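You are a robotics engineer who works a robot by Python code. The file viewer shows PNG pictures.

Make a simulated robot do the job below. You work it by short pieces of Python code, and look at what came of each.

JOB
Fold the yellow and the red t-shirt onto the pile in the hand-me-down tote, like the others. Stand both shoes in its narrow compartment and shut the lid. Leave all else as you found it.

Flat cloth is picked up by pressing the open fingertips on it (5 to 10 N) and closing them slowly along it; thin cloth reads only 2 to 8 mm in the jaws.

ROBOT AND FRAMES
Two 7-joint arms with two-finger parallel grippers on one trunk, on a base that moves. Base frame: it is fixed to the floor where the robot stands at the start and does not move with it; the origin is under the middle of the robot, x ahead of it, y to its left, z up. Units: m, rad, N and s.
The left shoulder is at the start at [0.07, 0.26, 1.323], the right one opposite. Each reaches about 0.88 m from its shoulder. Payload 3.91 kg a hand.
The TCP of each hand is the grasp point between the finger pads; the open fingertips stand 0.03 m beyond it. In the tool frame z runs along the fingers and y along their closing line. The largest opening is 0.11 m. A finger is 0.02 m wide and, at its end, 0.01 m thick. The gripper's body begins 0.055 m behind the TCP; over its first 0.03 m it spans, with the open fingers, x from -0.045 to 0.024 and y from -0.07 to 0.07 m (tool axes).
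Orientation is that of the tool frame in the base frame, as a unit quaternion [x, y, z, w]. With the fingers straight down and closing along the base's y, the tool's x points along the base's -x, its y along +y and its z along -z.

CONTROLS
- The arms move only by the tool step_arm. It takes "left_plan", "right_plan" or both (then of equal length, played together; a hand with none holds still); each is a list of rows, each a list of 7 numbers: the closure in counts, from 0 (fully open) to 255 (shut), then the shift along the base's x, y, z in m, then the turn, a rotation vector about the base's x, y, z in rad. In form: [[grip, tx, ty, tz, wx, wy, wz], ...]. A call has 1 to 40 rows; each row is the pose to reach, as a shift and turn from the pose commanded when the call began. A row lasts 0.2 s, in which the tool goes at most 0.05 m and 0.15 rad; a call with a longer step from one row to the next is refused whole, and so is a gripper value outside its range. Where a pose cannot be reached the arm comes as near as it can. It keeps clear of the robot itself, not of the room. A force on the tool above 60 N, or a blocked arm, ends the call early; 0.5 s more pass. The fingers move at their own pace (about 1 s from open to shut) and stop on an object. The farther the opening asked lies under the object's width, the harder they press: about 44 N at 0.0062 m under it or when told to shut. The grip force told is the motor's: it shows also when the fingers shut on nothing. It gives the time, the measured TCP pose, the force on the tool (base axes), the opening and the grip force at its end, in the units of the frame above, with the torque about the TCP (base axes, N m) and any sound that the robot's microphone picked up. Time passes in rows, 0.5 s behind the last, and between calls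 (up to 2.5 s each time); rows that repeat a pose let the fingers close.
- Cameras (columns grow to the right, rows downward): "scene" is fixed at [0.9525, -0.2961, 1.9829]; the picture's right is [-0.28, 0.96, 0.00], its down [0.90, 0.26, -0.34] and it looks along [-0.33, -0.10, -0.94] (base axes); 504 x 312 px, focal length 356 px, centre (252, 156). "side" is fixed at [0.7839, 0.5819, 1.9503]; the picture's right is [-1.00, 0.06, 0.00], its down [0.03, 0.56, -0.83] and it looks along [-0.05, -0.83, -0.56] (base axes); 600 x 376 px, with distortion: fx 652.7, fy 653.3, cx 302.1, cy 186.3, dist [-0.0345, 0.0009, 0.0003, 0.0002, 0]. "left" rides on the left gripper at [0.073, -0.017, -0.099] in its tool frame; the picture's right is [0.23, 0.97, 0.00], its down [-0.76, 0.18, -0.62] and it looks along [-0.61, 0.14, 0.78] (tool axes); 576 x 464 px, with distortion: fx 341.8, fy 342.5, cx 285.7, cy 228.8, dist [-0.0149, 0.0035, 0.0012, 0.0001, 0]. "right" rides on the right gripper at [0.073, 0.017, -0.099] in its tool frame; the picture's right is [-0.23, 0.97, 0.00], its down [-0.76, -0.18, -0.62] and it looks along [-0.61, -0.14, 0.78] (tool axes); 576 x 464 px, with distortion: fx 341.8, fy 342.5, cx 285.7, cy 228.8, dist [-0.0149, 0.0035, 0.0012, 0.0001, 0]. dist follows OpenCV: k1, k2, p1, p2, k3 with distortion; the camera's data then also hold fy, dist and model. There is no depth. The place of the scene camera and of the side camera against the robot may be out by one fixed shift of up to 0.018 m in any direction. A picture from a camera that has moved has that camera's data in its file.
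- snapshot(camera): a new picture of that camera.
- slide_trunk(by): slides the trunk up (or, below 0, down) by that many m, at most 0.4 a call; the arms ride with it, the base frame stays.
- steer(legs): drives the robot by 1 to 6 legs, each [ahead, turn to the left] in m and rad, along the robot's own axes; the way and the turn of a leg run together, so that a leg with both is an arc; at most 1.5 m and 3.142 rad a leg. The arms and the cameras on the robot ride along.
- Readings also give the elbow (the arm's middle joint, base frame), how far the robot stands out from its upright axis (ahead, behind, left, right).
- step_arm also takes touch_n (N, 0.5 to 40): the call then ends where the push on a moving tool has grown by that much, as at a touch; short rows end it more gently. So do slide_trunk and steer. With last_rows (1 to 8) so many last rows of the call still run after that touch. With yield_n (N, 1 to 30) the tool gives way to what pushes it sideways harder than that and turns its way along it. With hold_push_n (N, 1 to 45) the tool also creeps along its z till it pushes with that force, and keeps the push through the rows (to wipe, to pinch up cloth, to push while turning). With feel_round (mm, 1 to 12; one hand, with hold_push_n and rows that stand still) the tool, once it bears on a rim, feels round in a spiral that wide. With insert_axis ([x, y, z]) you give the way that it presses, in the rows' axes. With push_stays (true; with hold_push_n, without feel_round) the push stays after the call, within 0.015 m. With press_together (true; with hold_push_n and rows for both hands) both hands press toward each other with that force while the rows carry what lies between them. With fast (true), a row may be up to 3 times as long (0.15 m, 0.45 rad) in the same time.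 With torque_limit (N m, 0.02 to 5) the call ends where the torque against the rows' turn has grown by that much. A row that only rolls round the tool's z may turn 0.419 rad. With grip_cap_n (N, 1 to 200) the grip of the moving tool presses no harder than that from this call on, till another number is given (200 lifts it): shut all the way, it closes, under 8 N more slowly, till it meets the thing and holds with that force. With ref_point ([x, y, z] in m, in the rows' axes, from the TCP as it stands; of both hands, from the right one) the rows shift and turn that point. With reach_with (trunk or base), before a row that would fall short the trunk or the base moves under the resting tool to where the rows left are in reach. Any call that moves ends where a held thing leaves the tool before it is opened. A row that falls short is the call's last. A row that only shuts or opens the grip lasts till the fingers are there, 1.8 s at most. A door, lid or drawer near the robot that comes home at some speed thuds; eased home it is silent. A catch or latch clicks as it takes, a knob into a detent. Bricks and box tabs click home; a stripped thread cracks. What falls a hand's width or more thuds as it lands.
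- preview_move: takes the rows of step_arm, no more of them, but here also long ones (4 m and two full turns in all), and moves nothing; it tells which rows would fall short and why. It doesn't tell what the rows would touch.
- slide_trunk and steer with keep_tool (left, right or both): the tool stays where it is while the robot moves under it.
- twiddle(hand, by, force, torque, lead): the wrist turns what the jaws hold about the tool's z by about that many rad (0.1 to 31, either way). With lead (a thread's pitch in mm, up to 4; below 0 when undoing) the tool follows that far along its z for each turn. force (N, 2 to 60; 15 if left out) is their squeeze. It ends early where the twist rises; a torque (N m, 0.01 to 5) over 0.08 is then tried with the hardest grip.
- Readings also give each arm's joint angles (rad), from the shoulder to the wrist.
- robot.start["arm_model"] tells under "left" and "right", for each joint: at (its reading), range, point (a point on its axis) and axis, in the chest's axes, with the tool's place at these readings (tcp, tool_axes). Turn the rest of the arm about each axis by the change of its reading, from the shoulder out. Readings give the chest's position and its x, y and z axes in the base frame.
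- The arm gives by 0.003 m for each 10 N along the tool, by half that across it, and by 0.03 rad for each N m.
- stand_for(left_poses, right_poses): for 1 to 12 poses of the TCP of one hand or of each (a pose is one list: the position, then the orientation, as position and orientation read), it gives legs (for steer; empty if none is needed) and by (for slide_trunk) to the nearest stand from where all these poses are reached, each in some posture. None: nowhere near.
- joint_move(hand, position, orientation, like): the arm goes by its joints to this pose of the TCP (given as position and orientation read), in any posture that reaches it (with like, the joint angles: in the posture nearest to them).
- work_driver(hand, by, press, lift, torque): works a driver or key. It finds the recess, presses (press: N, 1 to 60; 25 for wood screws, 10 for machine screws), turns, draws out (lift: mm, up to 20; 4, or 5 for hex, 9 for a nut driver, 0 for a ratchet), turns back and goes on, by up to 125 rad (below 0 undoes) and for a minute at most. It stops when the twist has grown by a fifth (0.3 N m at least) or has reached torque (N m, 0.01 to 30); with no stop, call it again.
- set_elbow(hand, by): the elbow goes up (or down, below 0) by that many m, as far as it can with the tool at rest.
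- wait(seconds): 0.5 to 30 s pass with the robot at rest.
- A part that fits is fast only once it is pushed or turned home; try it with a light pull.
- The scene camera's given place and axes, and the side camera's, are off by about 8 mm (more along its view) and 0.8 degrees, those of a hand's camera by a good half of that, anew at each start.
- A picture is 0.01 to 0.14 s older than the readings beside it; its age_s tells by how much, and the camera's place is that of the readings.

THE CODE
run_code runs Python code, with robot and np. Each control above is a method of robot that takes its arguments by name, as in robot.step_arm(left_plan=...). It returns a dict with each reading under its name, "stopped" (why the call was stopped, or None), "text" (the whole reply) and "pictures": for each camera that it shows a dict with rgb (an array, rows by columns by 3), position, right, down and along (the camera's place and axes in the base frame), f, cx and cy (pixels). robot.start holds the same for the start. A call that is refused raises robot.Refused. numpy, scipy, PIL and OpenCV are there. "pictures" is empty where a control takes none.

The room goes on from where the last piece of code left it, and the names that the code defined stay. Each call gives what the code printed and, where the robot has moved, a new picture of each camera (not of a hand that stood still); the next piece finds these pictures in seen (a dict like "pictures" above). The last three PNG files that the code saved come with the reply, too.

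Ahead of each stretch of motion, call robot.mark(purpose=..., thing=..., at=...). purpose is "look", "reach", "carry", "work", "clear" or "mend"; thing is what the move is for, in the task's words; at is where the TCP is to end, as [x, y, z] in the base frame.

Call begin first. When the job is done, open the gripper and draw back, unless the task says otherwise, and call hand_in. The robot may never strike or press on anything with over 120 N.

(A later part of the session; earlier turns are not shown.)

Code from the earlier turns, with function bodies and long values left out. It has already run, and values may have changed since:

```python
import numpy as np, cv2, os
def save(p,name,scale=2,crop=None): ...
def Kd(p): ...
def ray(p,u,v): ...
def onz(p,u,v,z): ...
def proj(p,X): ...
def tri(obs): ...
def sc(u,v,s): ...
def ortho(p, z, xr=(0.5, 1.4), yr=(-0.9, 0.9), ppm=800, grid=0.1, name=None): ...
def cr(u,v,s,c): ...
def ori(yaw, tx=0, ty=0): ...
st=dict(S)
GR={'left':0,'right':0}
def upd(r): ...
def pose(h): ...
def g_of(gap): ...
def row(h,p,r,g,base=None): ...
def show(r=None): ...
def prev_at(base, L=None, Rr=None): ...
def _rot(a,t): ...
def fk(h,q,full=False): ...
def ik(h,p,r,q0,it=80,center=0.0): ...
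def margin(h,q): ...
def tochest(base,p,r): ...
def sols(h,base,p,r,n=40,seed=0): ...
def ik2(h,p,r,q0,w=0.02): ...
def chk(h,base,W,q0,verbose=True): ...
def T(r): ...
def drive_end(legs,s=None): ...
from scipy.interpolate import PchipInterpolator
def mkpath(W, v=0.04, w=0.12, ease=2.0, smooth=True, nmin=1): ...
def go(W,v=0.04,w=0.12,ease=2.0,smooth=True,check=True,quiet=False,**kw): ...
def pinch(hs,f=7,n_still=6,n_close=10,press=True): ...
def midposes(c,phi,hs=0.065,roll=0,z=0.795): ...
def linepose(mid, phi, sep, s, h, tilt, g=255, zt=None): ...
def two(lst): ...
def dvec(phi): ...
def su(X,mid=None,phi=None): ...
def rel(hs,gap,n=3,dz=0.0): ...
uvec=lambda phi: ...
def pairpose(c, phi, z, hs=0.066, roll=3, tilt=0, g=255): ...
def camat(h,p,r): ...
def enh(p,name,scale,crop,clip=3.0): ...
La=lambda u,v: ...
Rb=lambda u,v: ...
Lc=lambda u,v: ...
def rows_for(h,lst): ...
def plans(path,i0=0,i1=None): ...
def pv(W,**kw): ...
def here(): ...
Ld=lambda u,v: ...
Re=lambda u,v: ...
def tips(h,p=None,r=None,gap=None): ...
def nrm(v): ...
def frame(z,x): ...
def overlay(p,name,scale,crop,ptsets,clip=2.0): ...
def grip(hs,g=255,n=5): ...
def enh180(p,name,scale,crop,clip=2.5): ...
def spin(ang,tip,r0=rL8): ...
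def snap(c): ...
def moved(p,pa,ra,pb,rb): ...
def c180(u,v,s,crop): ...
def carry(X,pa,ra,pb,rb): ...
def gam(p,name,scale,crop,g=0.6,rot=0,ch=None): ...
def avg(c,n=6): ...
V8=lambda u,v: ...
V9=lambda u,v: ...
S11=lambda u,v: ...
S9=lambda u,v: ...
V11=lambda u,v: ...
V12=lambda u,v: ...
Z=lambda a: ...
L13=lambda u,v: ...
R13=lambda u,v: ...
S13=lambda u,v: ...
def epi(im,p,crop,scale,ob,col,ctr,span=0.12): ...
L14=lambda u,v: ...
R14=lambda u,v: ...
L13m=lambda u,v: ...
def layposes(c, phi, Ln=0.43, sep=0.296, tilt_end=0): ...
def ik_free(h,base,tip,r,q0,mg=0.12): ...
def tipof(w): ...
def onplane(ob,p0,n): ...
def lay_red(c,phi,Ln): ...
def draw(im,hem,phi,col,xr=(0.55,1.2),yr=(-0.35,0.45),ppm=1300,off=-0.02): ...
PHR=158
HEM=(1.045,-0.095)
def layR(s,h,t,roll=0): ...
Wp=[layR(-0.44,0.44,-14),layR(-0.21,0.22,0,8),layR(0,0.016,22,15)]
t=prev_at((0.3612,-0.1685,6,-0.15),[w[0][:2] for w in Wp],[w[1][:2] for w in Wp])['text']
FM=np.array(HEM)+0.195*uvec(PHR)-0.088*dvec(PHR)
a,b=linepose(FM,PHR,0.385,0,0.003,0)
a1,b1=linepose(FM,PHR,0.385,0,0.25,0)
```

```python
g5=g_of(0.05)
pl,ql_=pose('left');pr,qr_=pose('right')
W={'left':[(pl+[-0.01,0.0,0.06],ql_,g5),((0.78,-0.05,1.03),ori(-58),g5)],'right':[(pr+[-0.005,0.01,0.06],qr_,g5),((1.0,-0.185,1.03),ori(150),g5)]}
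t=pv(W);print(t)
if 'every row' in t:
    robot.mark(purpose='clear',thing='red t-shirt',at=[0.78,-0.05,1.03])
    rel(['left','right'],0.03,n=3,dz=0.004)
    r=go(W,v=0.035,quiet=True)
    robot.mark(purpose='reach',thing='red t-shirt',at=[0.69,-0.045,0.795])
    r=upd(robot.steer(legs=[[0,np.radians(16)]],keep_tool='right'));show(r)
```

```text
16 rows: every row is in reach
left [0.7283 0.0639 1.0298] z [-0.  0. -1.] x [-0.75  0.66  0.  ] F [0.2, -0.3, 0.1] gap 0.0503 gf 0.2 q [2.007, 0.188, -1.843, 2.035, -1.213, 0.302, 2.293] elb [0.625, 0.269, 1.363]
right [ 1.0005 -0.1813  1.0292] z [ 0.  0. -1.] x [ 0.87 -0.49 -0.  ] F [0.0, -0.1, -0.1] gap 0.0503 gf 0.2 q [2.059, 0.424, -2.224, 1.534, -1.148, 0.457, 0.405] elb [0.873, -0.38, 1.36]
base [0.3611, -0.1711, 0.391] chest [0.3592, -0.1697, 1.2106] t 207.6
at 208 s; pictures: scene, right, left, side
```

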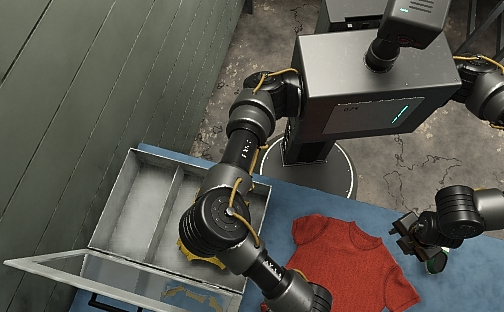

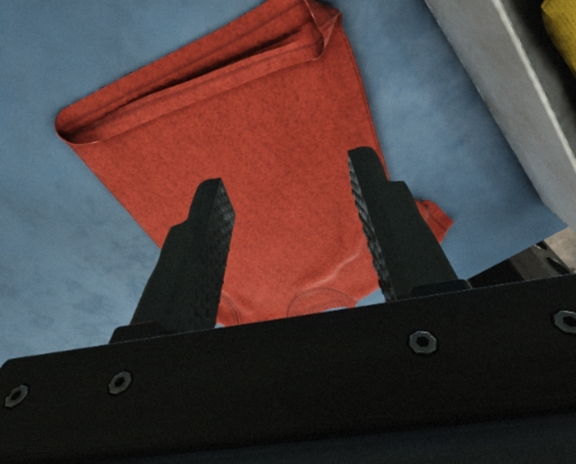

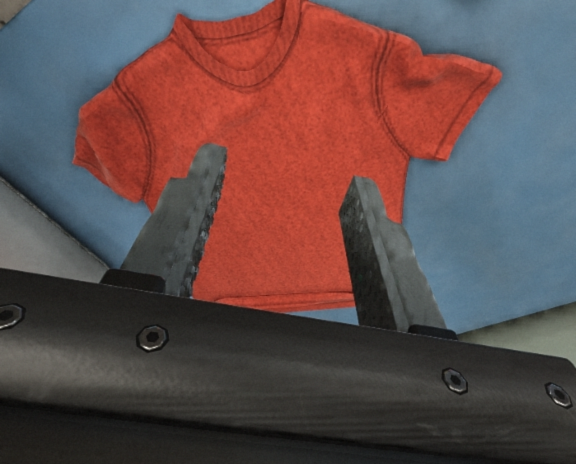

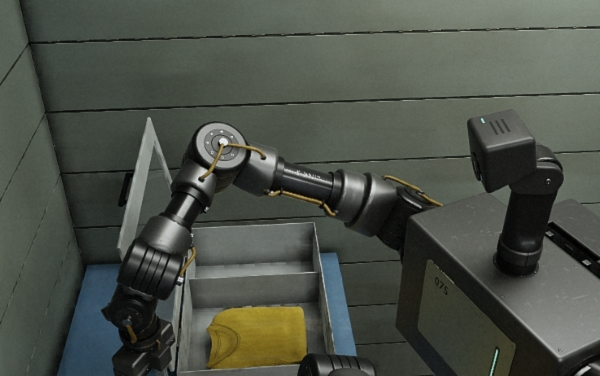

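```python
P19={k:avg(k,3) for k in ('left','right','scene')}
gam(P19['right'],'a.png',4.5,(40,0,380,180),g=0.8)
ortho(P19['right'],0.768,xr=(0.6,1.2),yr=(-0.35,0.35),ppm=1600,grid=0.05,name='b.png')
ortho(P19['left'],0.768,xr=(0.6,1.2),yr=(-0.35,0.35),ppm=1600,grid=0.05,name='c.png');
```

```text
at 208 s; pictures: a.png, b.png, c.png
```

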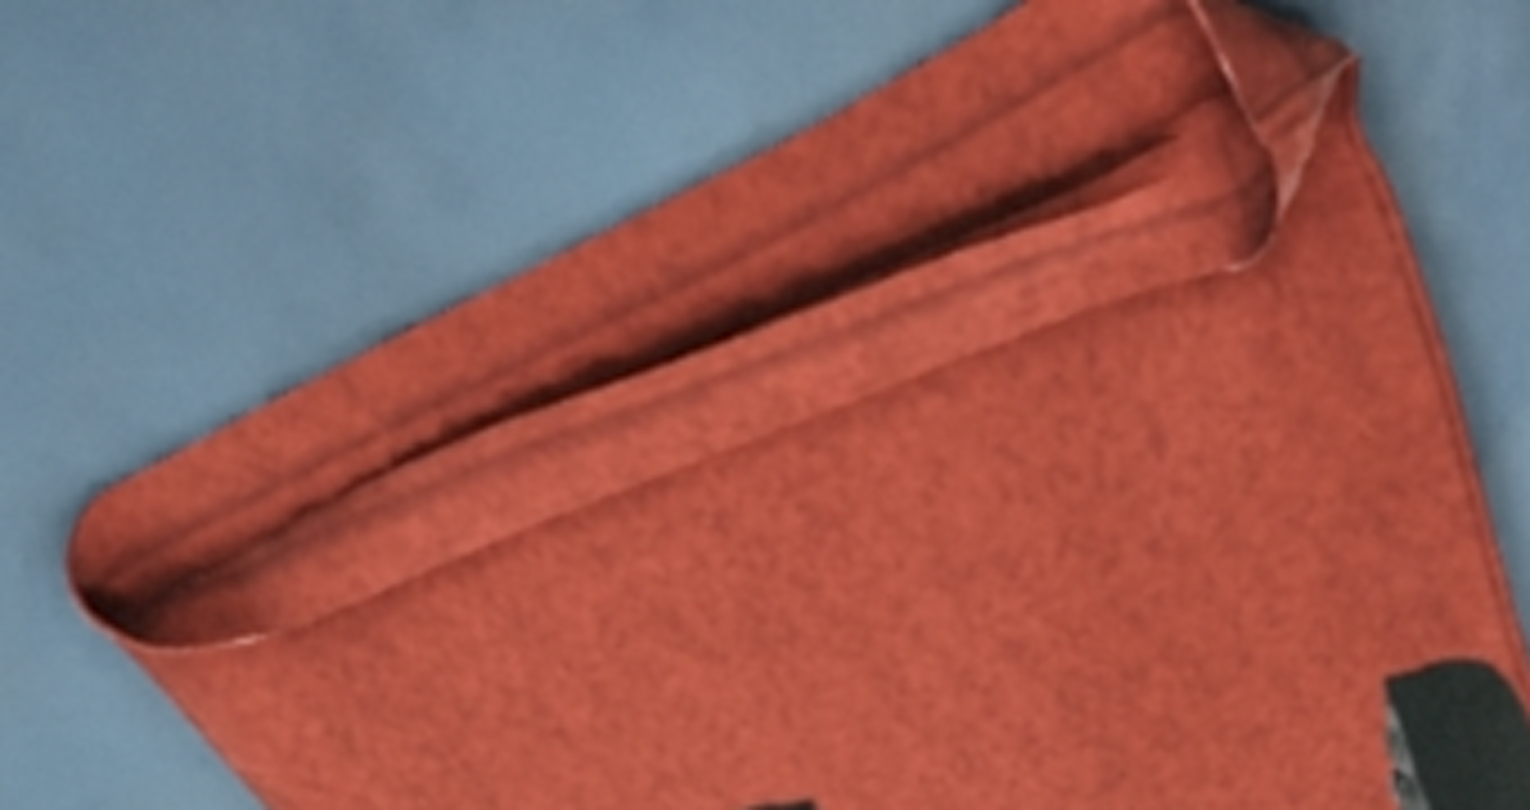

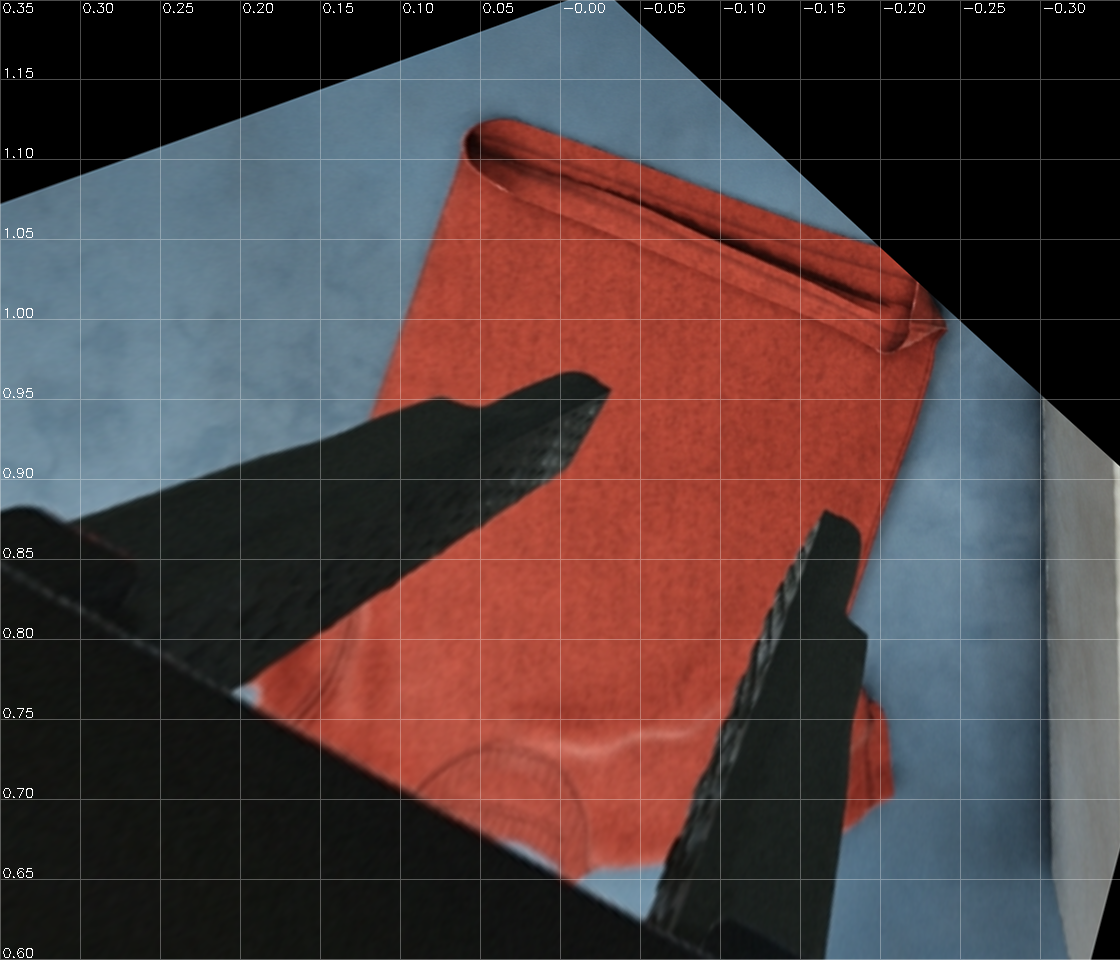

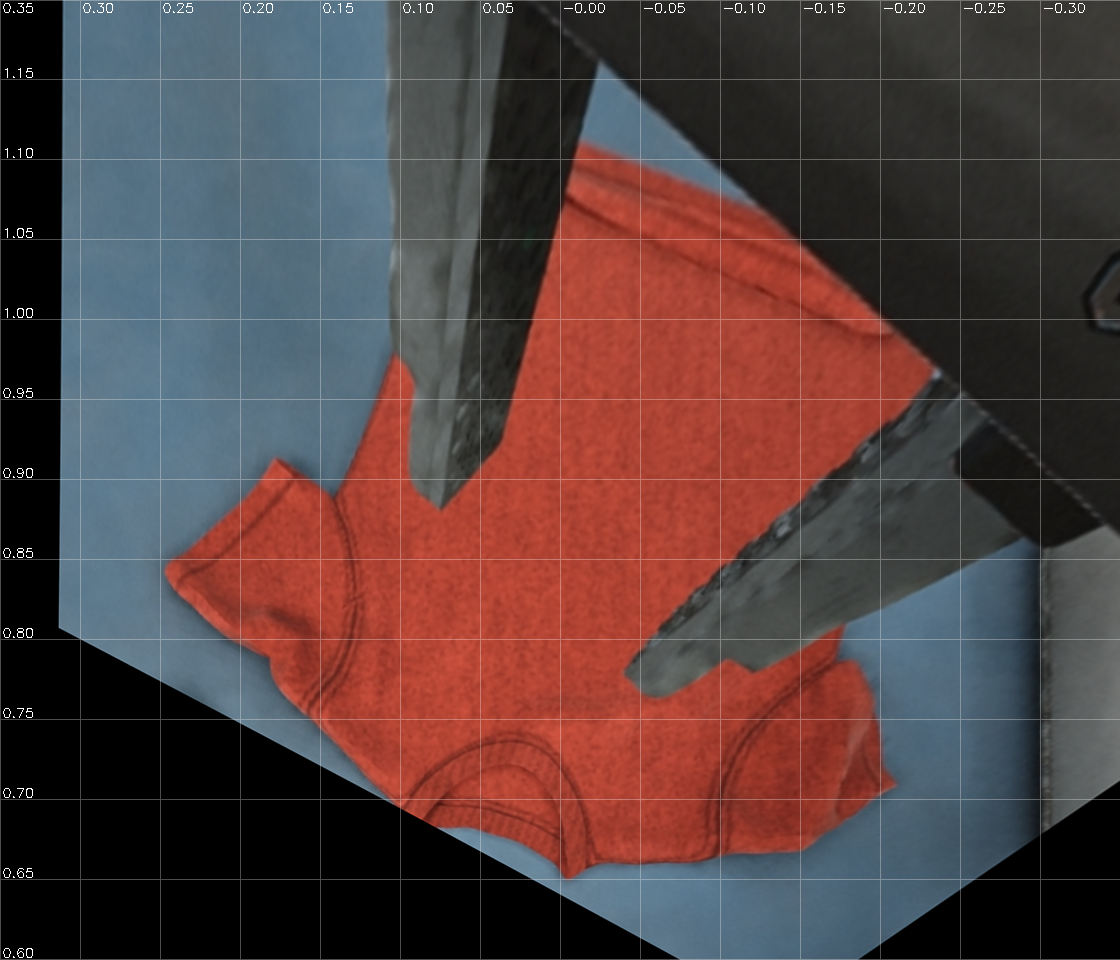

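```python
PH2=161.8;C0=np.array([0.668,0.042])
def onshirt(t,w,z): return np.r_[C0-t*uvec(PH2)+w*dvec(PH2),z]
rl=ori(PH2-180);rr=ori(PH2)
W={'left':[(onshirt(0.05,-0.07,0.86),rl,g5),(onshirt(0.043,-0.087,0.81),rl,g5),(onshirt(0.043,-0.087,0.80),rl,g5)],
   'right':[(onshirt(0.345,-0.087,0.85),rr,g5),(onshirt(0.35,-0.087,0.797),rr,g5),(onshirt(0.416,-0.087,0.7962),rr,g5)]}
print(pv(W,v=[0.035,0.02,0.012]))
```

```text
16 rows: every row is in reach
at 208 s; pictures: scene, side
```

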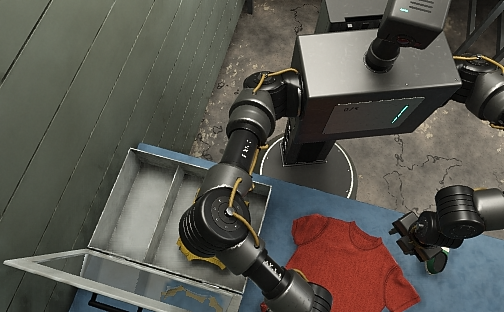

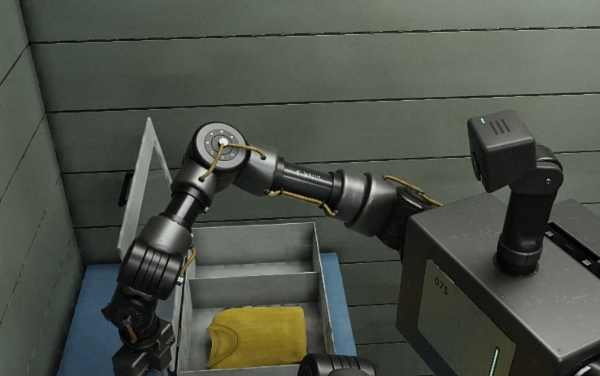

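```python
robot.mark(purpose='reach',thing='red t-shirt',at=list(W['left'][2][0]))
r=go({h:W[h][:2] for h in W},v=[0.035,0.02],quiet=True)
print(pose('right')[0],st['right_wrist_force'])
robot.mark(purpose='mend',thing='red t-shirt',at=list(W['right'][2][0]))
r=go({h:W[h][2:] for h in W},v=0.012)
```

```text
[ 0.9735 -0.1501  0.797 ] [-0.2, -0.3, -0.1]
left [ 0.6824 -0.0541  0.8003] z [ 0. -0. -1.] x [-0.95  0.31 -0.  ] F [0.5, -0.3, -0.1] gap 0.0503 gf 0.0 q [1.471, -0.154, -2.03, 1.864, -1.166, -0.22, 2.854] elb [0.694, 0.1609, 1.161]
right [ 1.0364 -0.1708  0.796 ] z [-0. -0. -1.] x [ 0.95 -0.31 -0.  ] F [-0.1, -0.1, 0.0] gap 0.0503 gf 0.0 q [1.531, 0.318, -2.19, 1.08, -0.984, 0.25, -0.005] elb [0.899, -0.327, 1.179]
base [0.3611, -0.1711, 0.391] chest [0.3595, -0.1697, 1.2112] t 212.3
at 212 s; pictures: scene, right, left, side
```

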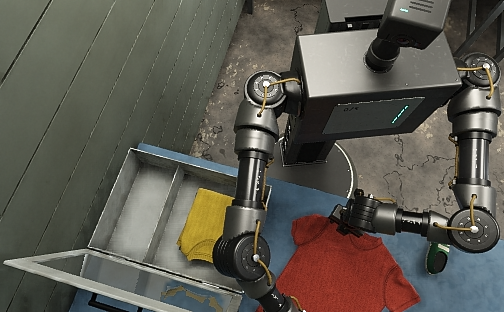

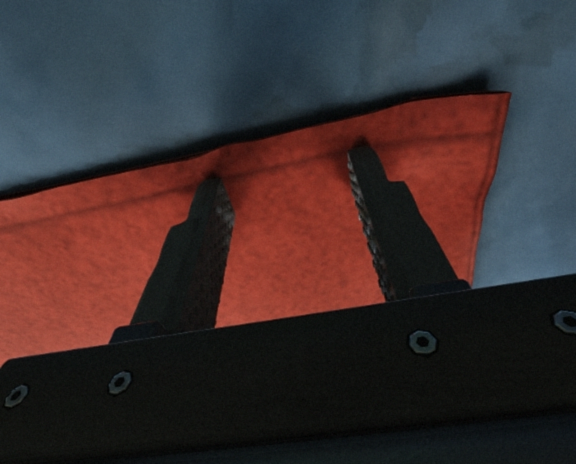

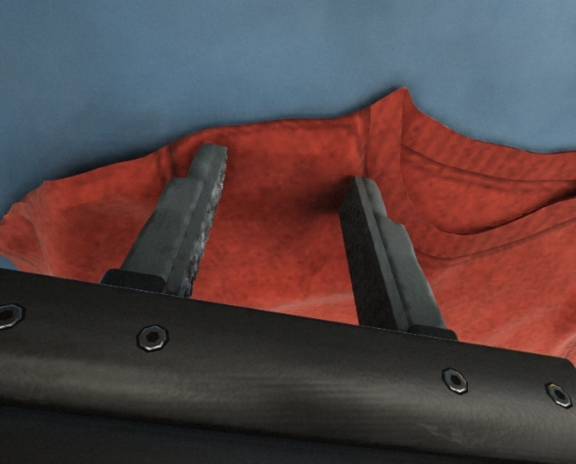

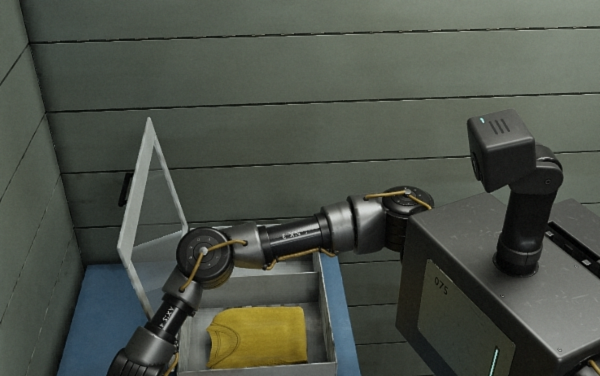

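```python
def pinch(hs,f=7,n_still=5,g_mid=232,n_close=7):
    r=upd(robot.step_arm(**{h+'_plan':[[GR[h],0,0,0,0,0,0]]*n_still for h in hs},hold_push_n=f))
    if min(st[h+'_wrist_force'][2] for h in hs)<0.5*f: print('no contact yet');show(r);return r
    r=upd(robot.step_arm(**{h+'_plan':[[int(g),0,0,0,0,0,0] for g in np.linspace(GR[h],g_mid,n_close+1)[1:]]+[[255,0,0,0,0,0,0]] for h in hs},hold_push_n=f))
    for h in hs: GR[h]=255
    show(r);return r
robot.mark(purpose='work',thing='red t-shirt',at=[0.682,-0.054,0.7925])
r=pinch(['left','right'],n_still=6)
```

```text
left [ 0.6816 -0.055   0.7925] z [ 0. -0. -1.] x [-0.95  0.31 -0.  ] F [0.9, 0.4, 5.6] gap 0.0043 gf 39.5 q [1.452, -0.157, -2.037, 1.843, -1.164, -0.232, 2.838] elb [0.693, 0.159, 1.154]
right [ 1.0361 -0.1699  0.7926] z [ 0.  0. -1.] x [ 0.95 -0.31 -0.  ] F [-0.5, 0.7, 6.4] gap 0.0035 gf 29.4 q [1.52, 0.314, -2.189, 1.066, -0.979, 0.25, -0.014] elb [0.898, -0.326, 1.175]
base [0.3612, -0.1711, 0.391] chest [0.358, -0.1697, 1.2112] t 218.2
at 218 s; pictures: scene, right, left, side
```

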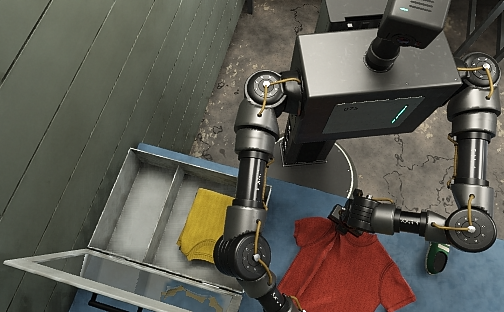

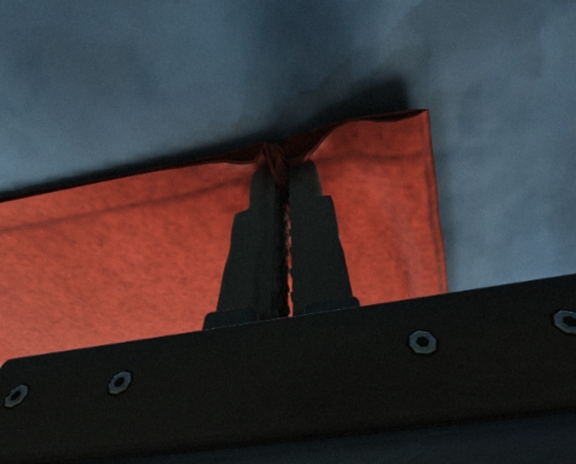

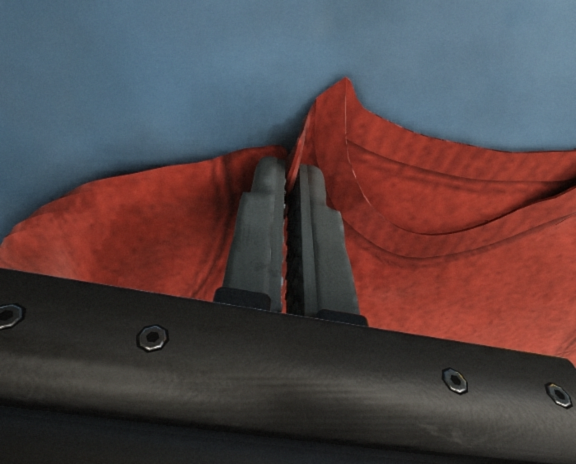

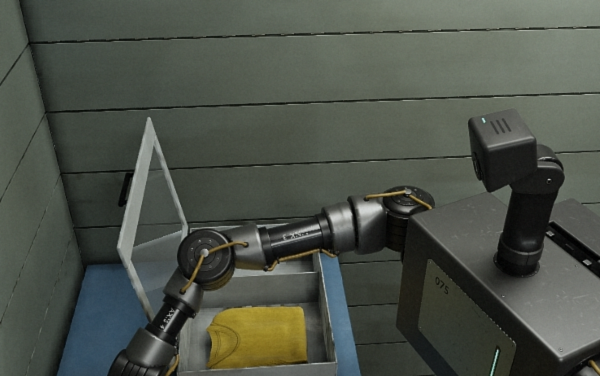

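```python
pl,pr=pose('left')[0],pose('right')[0]
sep=float(np.linalg.norm(pl-pr))+0.003;cm=((pl+pr)/2)[:2];ph0=np.degrees(np.arctan2(*(pl-pr)[1::-1]));print(sep,cm,ph0)
def plan2(PHI,MID):
    lift=[linepose(cm,ph0-3,sep,0.03,0.09,0),linepose((0.85,-0.04),135,sep,0.0,0.27,0),linepose((0.82,0.0),108,sep,0.0,0.335,0),linepose(MID,PHI,sep,-0.025,0.335,0)]
    lay=[linepose(MID,PHI,sep,0.176,0.152,20),linepose(MID,PHI,sep,0.122,0.126,22),linepose(MID,PHI,sep,0.065,0.072,24),linepose(MID,PHI,sep,0.016,0.016,24)]
    return lift,lay
for PHI,MID in ((80,(0.79,0.02)),(75,(0.80,0.02)),(85,(0.78,0.02)),(80,(0.81,0.0))):
    lift,lay=plan2(PHI,MID)
    c=np.array(MID)+0.082*dvec(PHI)+0.008*uvec(PHI)
    mp=[linepose(MID,PHI,sep,0.02,0.1,10),pairpose(c,PHI,0.87,0.064),pairpose(c,PHI,0.765,0.064),pairpose(c,PHI-3,1.0,0.064)]
    print(PHI,MID,pv(two(lift+lay+mp))[:500].replace('; another posture of the arm reaches the last pose; with reach_with the robot looks for a place from which the rows are in reach',''))
```

```text
0.3756556990037856 [ 0.85885 -0.11245] 162.04153258831474
80 (0.79, 0.02) 77 rows: every row is in reach
75 (0.8, 0.02) 78 rows: every row is in reach
85 (0.78, 0.02) 77 rows: every row is in reach
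80 (0.81, 0.0) 77 rows: every row is in reach
at 218 s; pictures: scene, side
```

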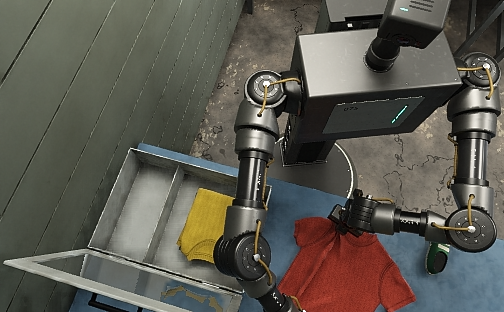

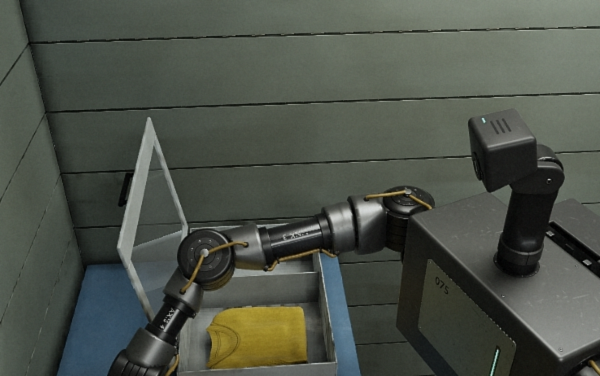

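```python
PHI=75;MID=(0.80,0.015)
ks=np.linspace(0,1,11)[1:]
kk=[0,0.25,0.55,0.8,1]
fx=PchipInterpolator(kk,np.array([[cm[0],cm[1],ph0,0],[cm[0]+0.008,cm[1]+0.035,ph0-4,0.1],[0.85,-0.035,135,0.28],[0.81,0.005,100,0.335],[MID[0]-0.025*dvec(PHI)[0],MID[1]-0.025*dvec(PHI)[1],PHI,0.335]]))
lift=[linepose(fx(k)[:2],fx(k)[2],sep,0,fx(k)[3],0) for k in ks]
path=mkpath(two(lift),v=0.028,w=0.08,ease=3)
print(np.round([np.linalg.norm(a[0]-b[0]) for a,b in zip(path['left'],path['right'])],3))
robot.mark(purpose='work',thing='red t-shirt',at=list(lift[-1][0][0]))
r=go(two(lift),v=0.028,w=0.08,ease=3)
```

```text
[0.373 0.375 0.376 0.375 0.376 0.376 0.376 0.376 0.376 0.376 0.376 0.376
 0.376 0.376 0.376 0.376 0.376 0.375 0.375 0.375 0.376 0.376 0.376 0.376
 0.375 0.375 0.375 0.376]
left [0.8249 0.2036 1.124 ] z [-0.  0. -1.] x [0.25 0.97 0.  ] F [0.1, -0.6, 0.1] gap 0.0043 gf 39.5 q [2.232, 0.215, -2.196, 1.494, -1.169, 0.674, 0.553] elb [0.584, 0.268, 1.427]
right [ 0.7266 -0.1606  1.1229] z [ 0. -0. -1.] x [-0.26 -0.97  0.  ] F [-0.1, 0.2, -0.3] gap 0.0035 gf 28.3 q [2.321, 0.38, -1.754, 2.402, -1.105, 0.538, 2.742] elb [0.816, -0.382, 1.454]
base [0.3611, -0.1711, 0.391] chest [0.3594, -0.1695, 1.2106] t 224.2
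at 225 s; pictures: scene, right, left, side
```

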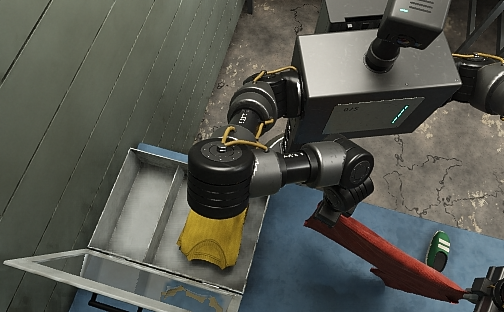

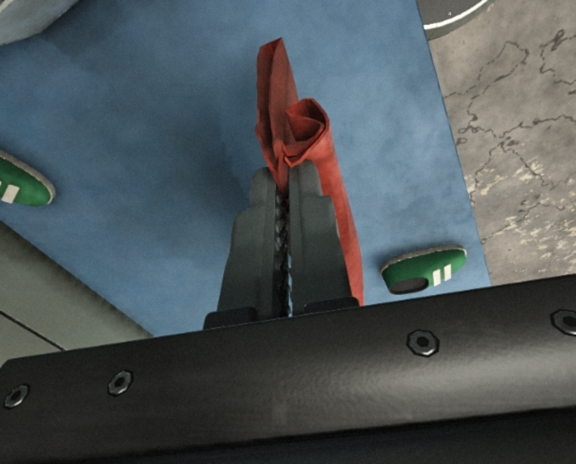

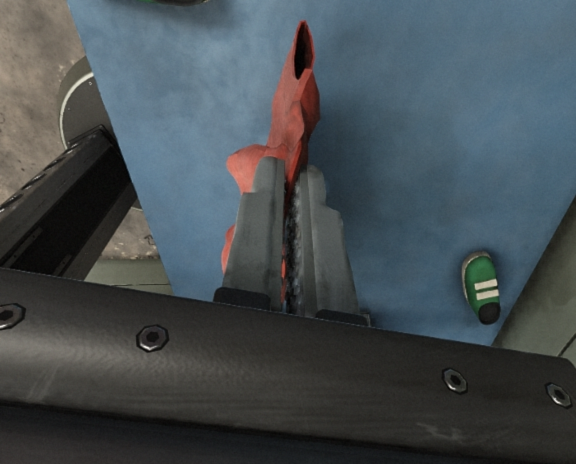

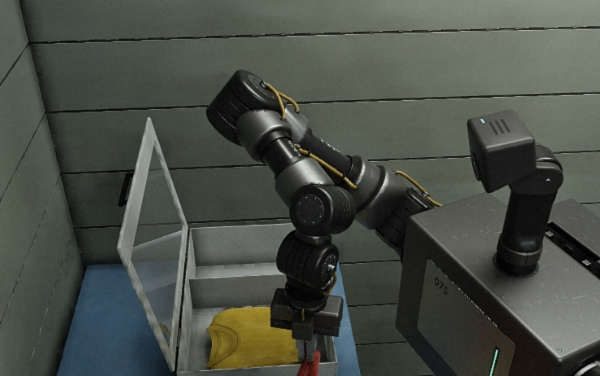

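```python
sep+=0.007
W=[linepose(MID,PHI,sep,0.0,0.312,2),linepose(MID,PHI,sep,0.176,0.152,20)]
robot.mark(purpose='work',thing='red t-shirt',at=list(W[-1][0][0]))
r=go(two(W),v=0.02,w=0.06,ease=3,smooth=False)
```

```text
left [1.0097 0.1572 0.9427] z [ 0.33 -0.09 -0.94] x [ 0.26  0.96 -0.  ] F [-0.2, -0.8, -0.3] gap 0.0043 gf 39.3 q [1.726, -0.042, -2.229, 0.852, -0.777, 0.414, 0.468] elb [0.685, 0.206, 1.251]
right [ 0.9113 -0.2126  0.9422] z [ 0.32 -0.09 -0.94] x [-0.26 -0.97 -0.  ] F [0.0, 0.7, -0.3] gap 0.0035 gf 28.4 q [1.92, 0.436, -2.178, 2.128, -1.246, -0.22, 2.283] elb [0.889, -0.378, 1.316]
base [0.3611, -0.1711, 0.391] chest [0.3595, -0.1695, 1.2112] t 229.4
at 230 s; pictures: scene, right, left, side
```

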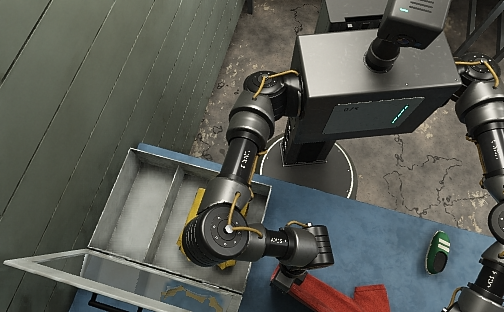

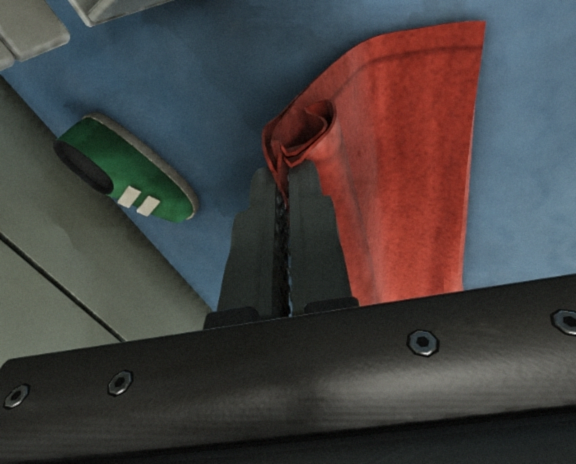

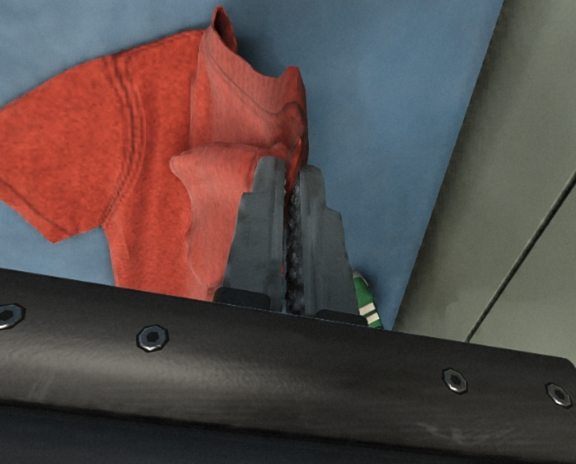

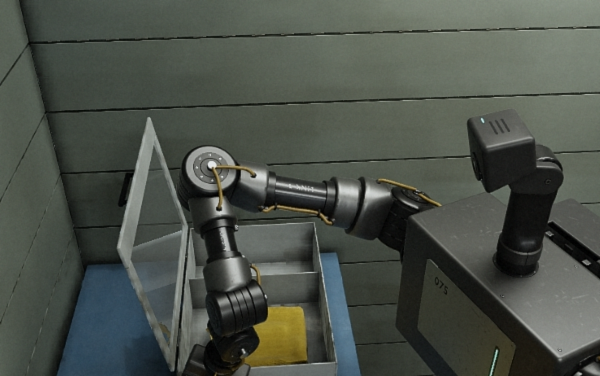

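```python
l,r_=seen['left'],seen['right']
for nm,p,u,v in (('hem corner',r_,485,21),('side mid',r_,463,285),('armpit',l,103,227),('shoulder',l,110,57),('sleeve low',l,53,243),('side',l,117,285)):
    print(nm,su(onz(p,u,v,0.764)))
print('sleeve tip (scene)',su(onz(seen['scene'],384,285,0.764)),su(onz(seen['scene'],355,287,0.764)))
gam(l,'a.png',3,(0,0,400,320),g=0.8)
```

```text
hem corner (0.0922, -0.2066)
side mid (0.0852, 0.0364)
armpit (0.0881, 0.043)
shoulder (0.105, 0.1888)
sleeve low (0.0473, 0.027)
side (0.094, -0.0369)
sleeve tip (scene) (0.0085, 0.1036) (0.0625, 0.0263)
at 230 s; pictures: a.png
```

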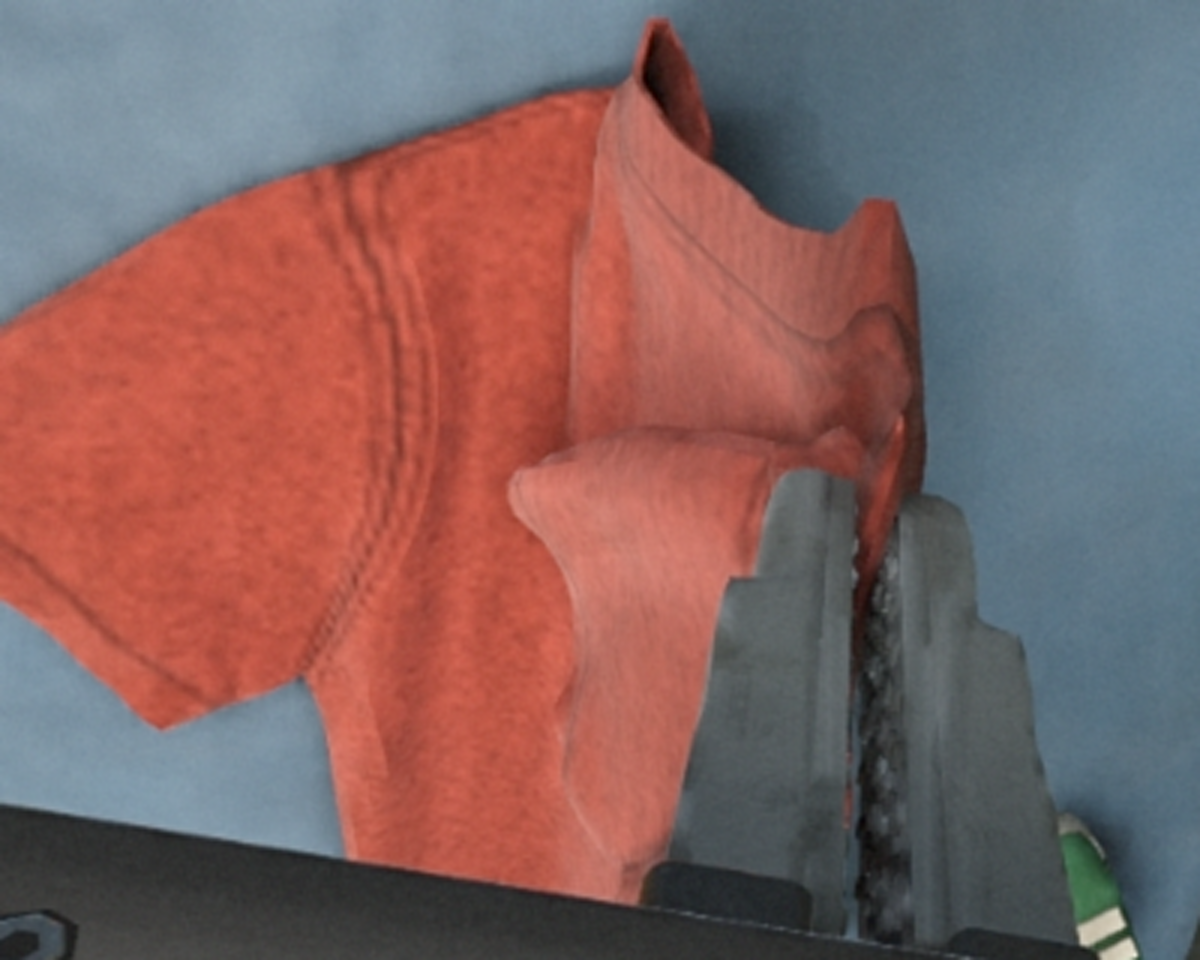

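```python
W=[linepose(MID,PHI,sep,0.112,0.136,22),linepose(MID,PHI,sep,0.058,0.08,24),linepose(MID,PHI,sep,0.009,0.017,25)]
robot.mark(purpose='work',thing='red t-shirt',at=list(W[-1][0][0]))
r=go(two(W),v=0.018,w=0.06,ease=2.5)
```

```text
16 rows: right hand would fall short: row 12, 13, 14, 15, 16 (row 12: joint 5, 7 at its end (1 is at the shoulder); short by 0.009 m and 0.0 rad; the last pose is in reach with the trunk moved by 0.1 m; with reach_with the robot looks for a place from which the rows are in reach)
Traceback (most recent call last):
  File "code96", line 4, in <module>
    r=go(two(W),v=0.018,w=0.06,ease=2.5)
  File "code13", line 39, in go
    if 'every row is in reach' not in t: print(t);raise Exception('not in reach')
                                                  ^^^^^^^^^^^^^^^^^^^^^^^^^^^^^^^
Exception: not in reach
at 230 s; pictures: scene, side
```

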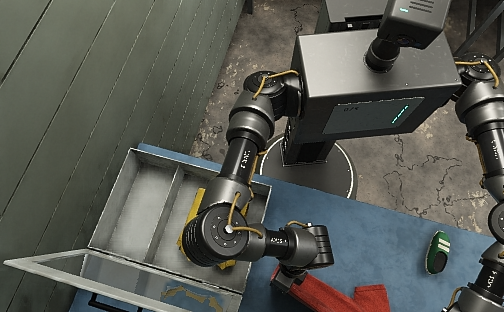

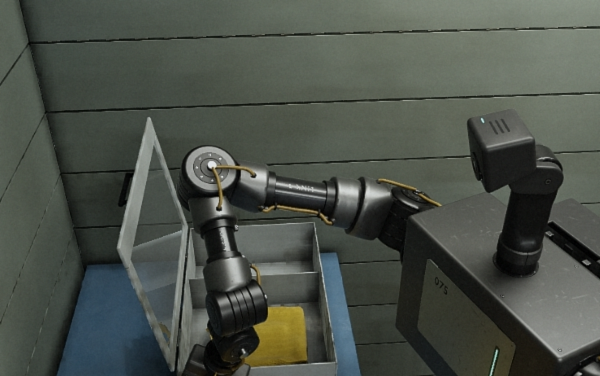

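```python
for tl in (22,20,18,15):
    W=[linepose(MID,PHI,sep,0.112,0.136,min(20,tl)),linepose(MID,PHI,sep,0.058,0.08,min(20,tl)),linepose(MID,PHI,sep,0.009,0.016,tl)]
    t=pv(two(W),v=0.018,w=0.06,ease=2.5)
    if 'every row' in t: break
print(tl,t)
robot.mark(purpose='work',thing='red t-shirt',at=list(W[-1][0][0]))
r=go(two(W),v=0.018,w=0.06,ease=2.5)
```

```text
20 16 rows: every row is in reach
left [0.8479 0.2004 0.8059] z [ 0.33 -0.09 -0.94] x [0.26 0.97 0.  ] F [-0.2, -0.6, 0.2] gap 0.0043 gf 39.3 q [1.536, 0.393, -2.129, 1.545, -0.688, -0.182, 0.463] elb [0.607, 0.348, 1.184]
right [ 0.7491 -0.1692  0.806 ] z [ 0.33 -0.09 -0.94] x [-0.26 -0.96 -0.  ] F [0.1, 0.5, -0.1] gap 0.0035 gf 28.0 q [1.578, -0.094, -2.351, 2.22, -1.285, -0.515, 3.0] elb [0.848, -0.184, 1.194]
base [0.3612, -0.1711, 0.391] chest [0.3592, -0.1695, 1.213] t 233.1
at 233 s; pictures: scene, right, left, side
```

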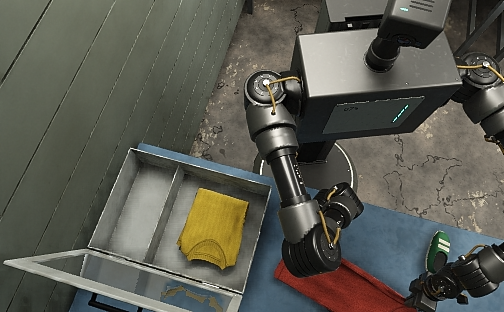

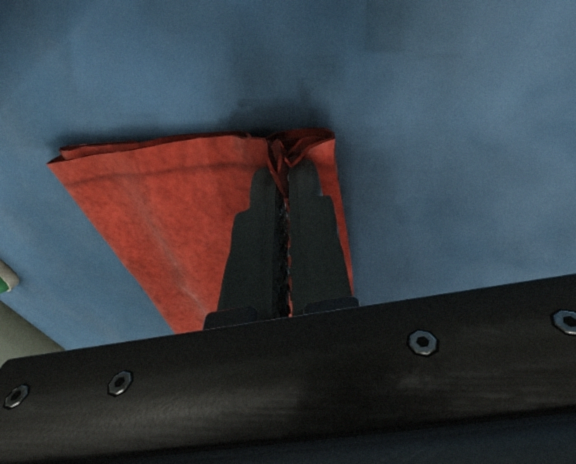

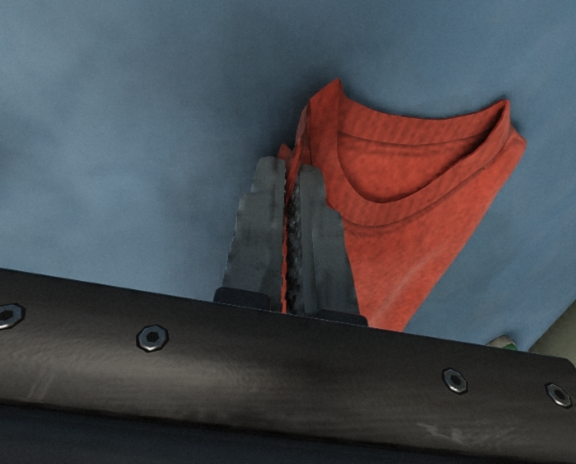

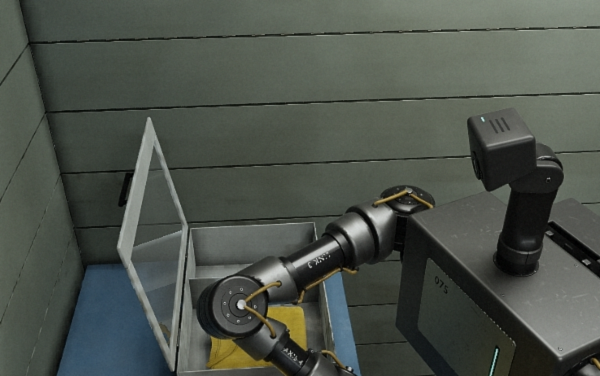

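```python
r20=avg('right',4);gam(r20,'a.png',8,(190,100,380,230),g=0.55)
s20=avg('scene',4);gam(s20,'b.png',8,(260,230,440,312),g=0.7)
for uv in ((335,133),(352,280),(240,134),(48,162),(62,150)): print(su(onz(r20,*uv,0.768)))
```

```text
(-0.0131, -0.205)
(-0.0098, -0.1171)
(0.0302, -0.2078)
(0.1756, -0.1999)
(0.1547, -0.2071)
at 233 s; pictures: a.png, b.png
```

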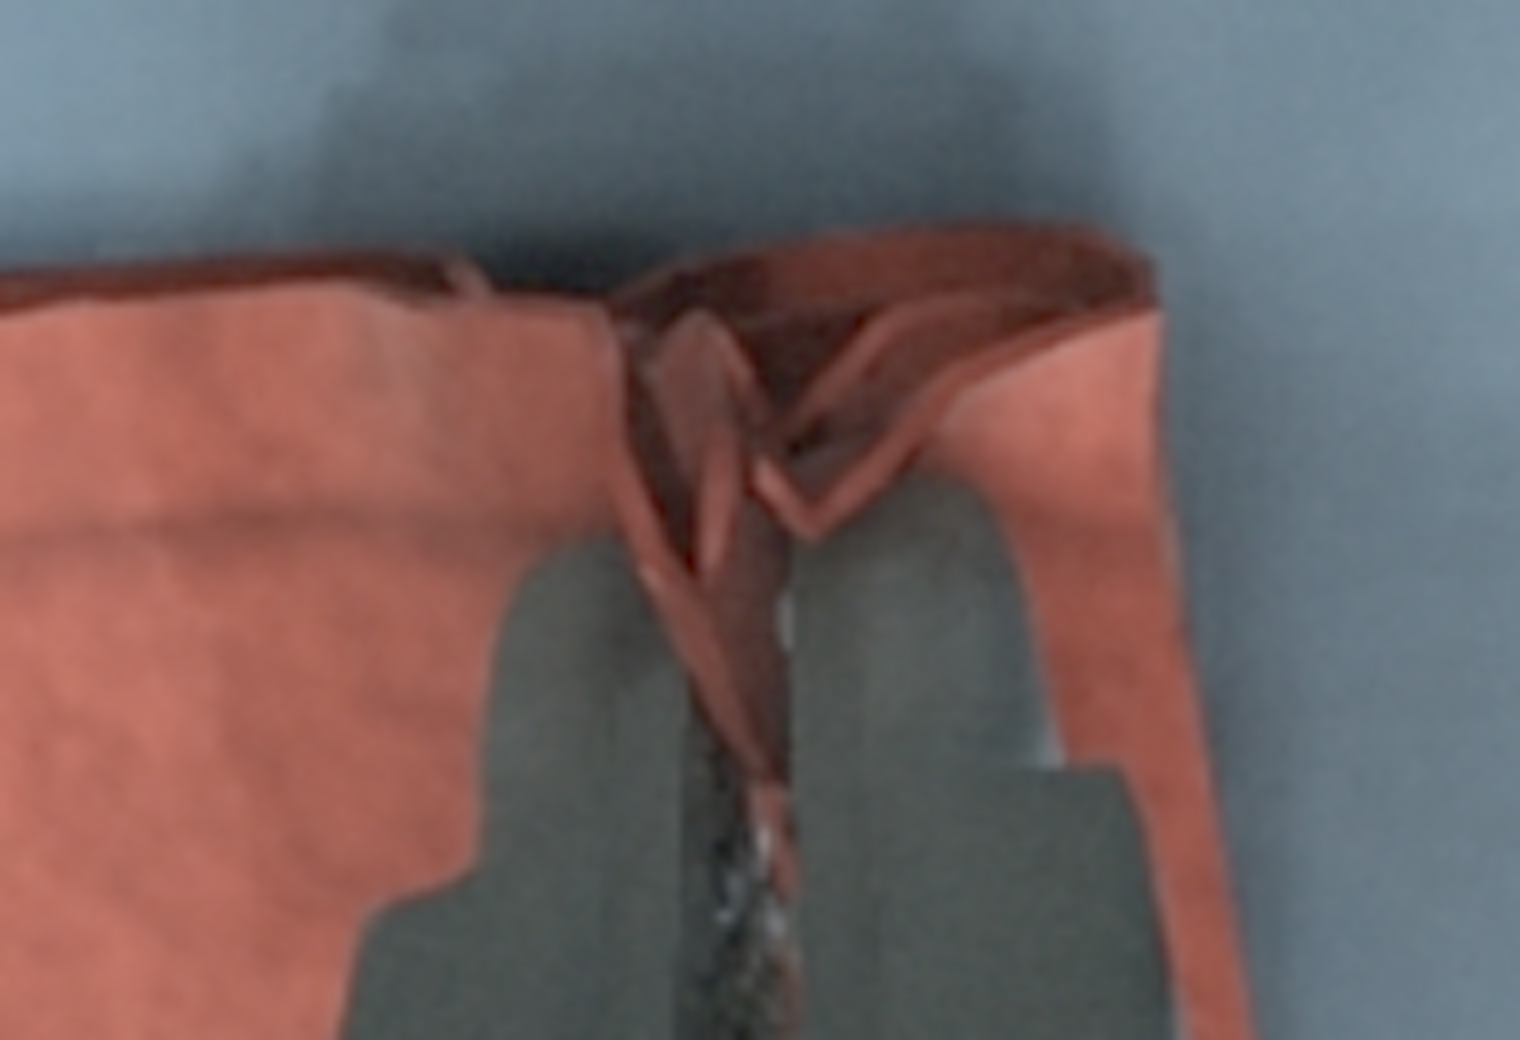

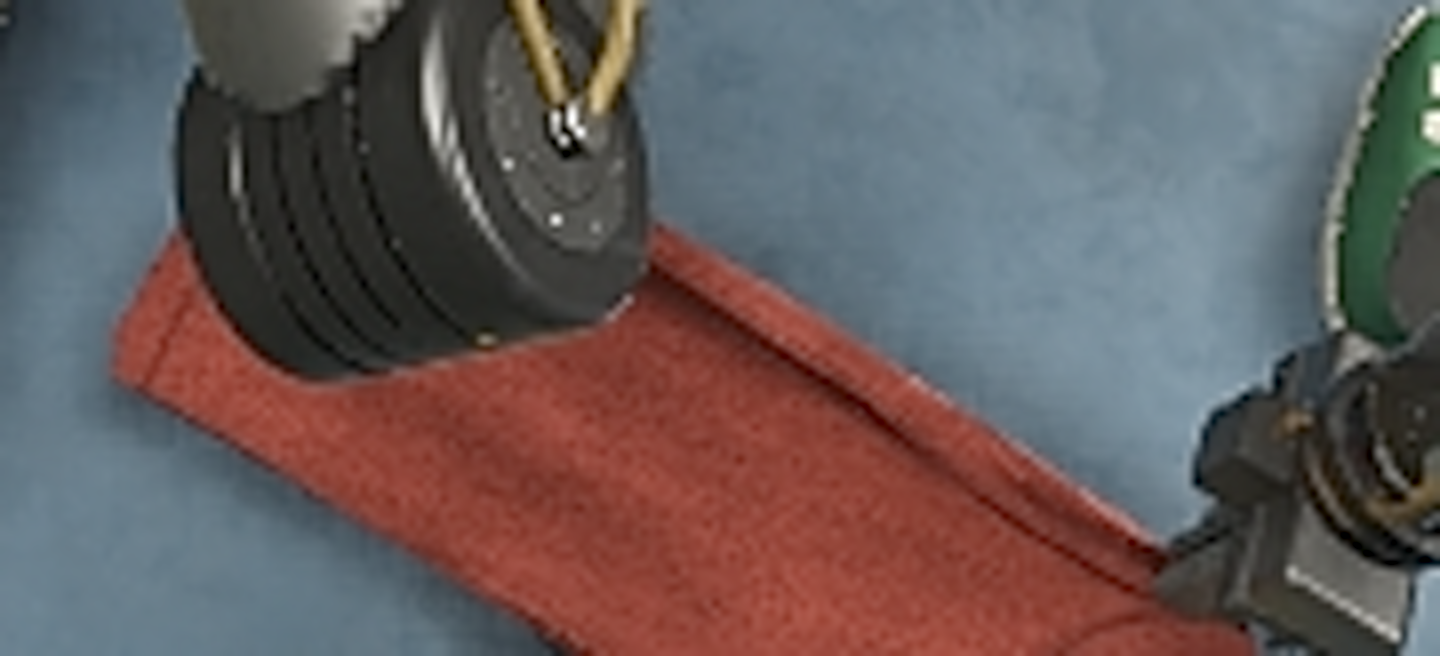

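```python
def mix(sl,hl,sr,hr,t):
    a=linepose(MID,PHI,sep,sl,hl,t)[0];b=linepose(MID,PHI,sep,sr,hr,t)[1]
    d=tipof(a)-tipof(b);e=(np.linalg.norm(d)-sep)/2*nrm(d)
    return (a[0]-e,a[1],255),(b[0]+e,b[1],255)
W=[mix(0.035,0.05,0.05,0.065,20),mix(0.055,0.045,0.082,0.052,20),mix(0.052,0.033,0.078,0.034,20),mix(0.03,0.023,0.04,0.024,20),mix(0.008,0.016,0.008,0.016,19)]
t=pv(two(W),v=0.016,w=0.06,ease=2);print(t)
robot.mark(purpose='mend',thing='red t-shirt',at=list(W[-1][1][0]))
if 'every row' in t: r=go(two(W),v=[0.018,0.012,0.008,0.013,0.013],w=0.06,ease=2)
```

```text
14 rows: every row is in reach
left [0.8483 0.2    0.8068] z [ 0.31 -0.09 -0.95] x [ 0.26  0.97 -0.01] F [-0.2, -0.8, 0.1] gap 0.0043 gf 39.3 q [1.545, 0.386, -2.124, 1.536, -0.71, -0.157, 0.471] elb [0.609, 0.346, 1.185]
right [ 0.7488 -0.1698  0.8068] z [ 0.31 -0.08 -0.95] x [-0.26 -0.97 -0.  ] F [0.2, 0.6, -0.1] gap 0.0035 gf 28.4 q [1.576, -0.058, -2.323, 2.232, -1.286, -0.515, 2.962] elb [0.854, -0.195, 1.192]
base [0.3612, -0.1711, 0.391] chest [0.3594, -0.1695, 1.2109] t 237.1
at 237 s; pictures: scene, side
```

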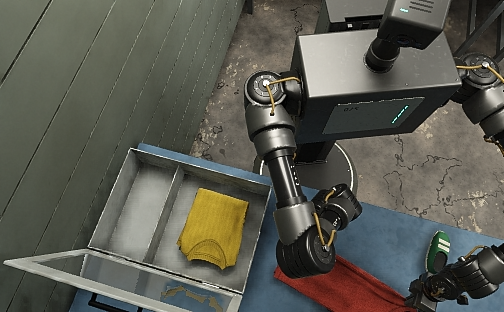

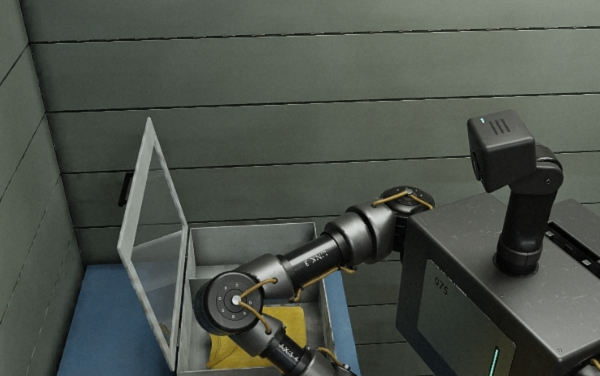

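```python
r21=avg('right',3);gam(r21,'a.png',4,(30,80,400,300),g=0.55)
gam(avg('scene',3),'b.png',8,(260,230,440,312),g=0.7)
gam(snap('left'),'c.png',3,(200,50,560,340),g=0.7)
```

```text
at 237 s; pictures: a.png, b.png, c.png
```

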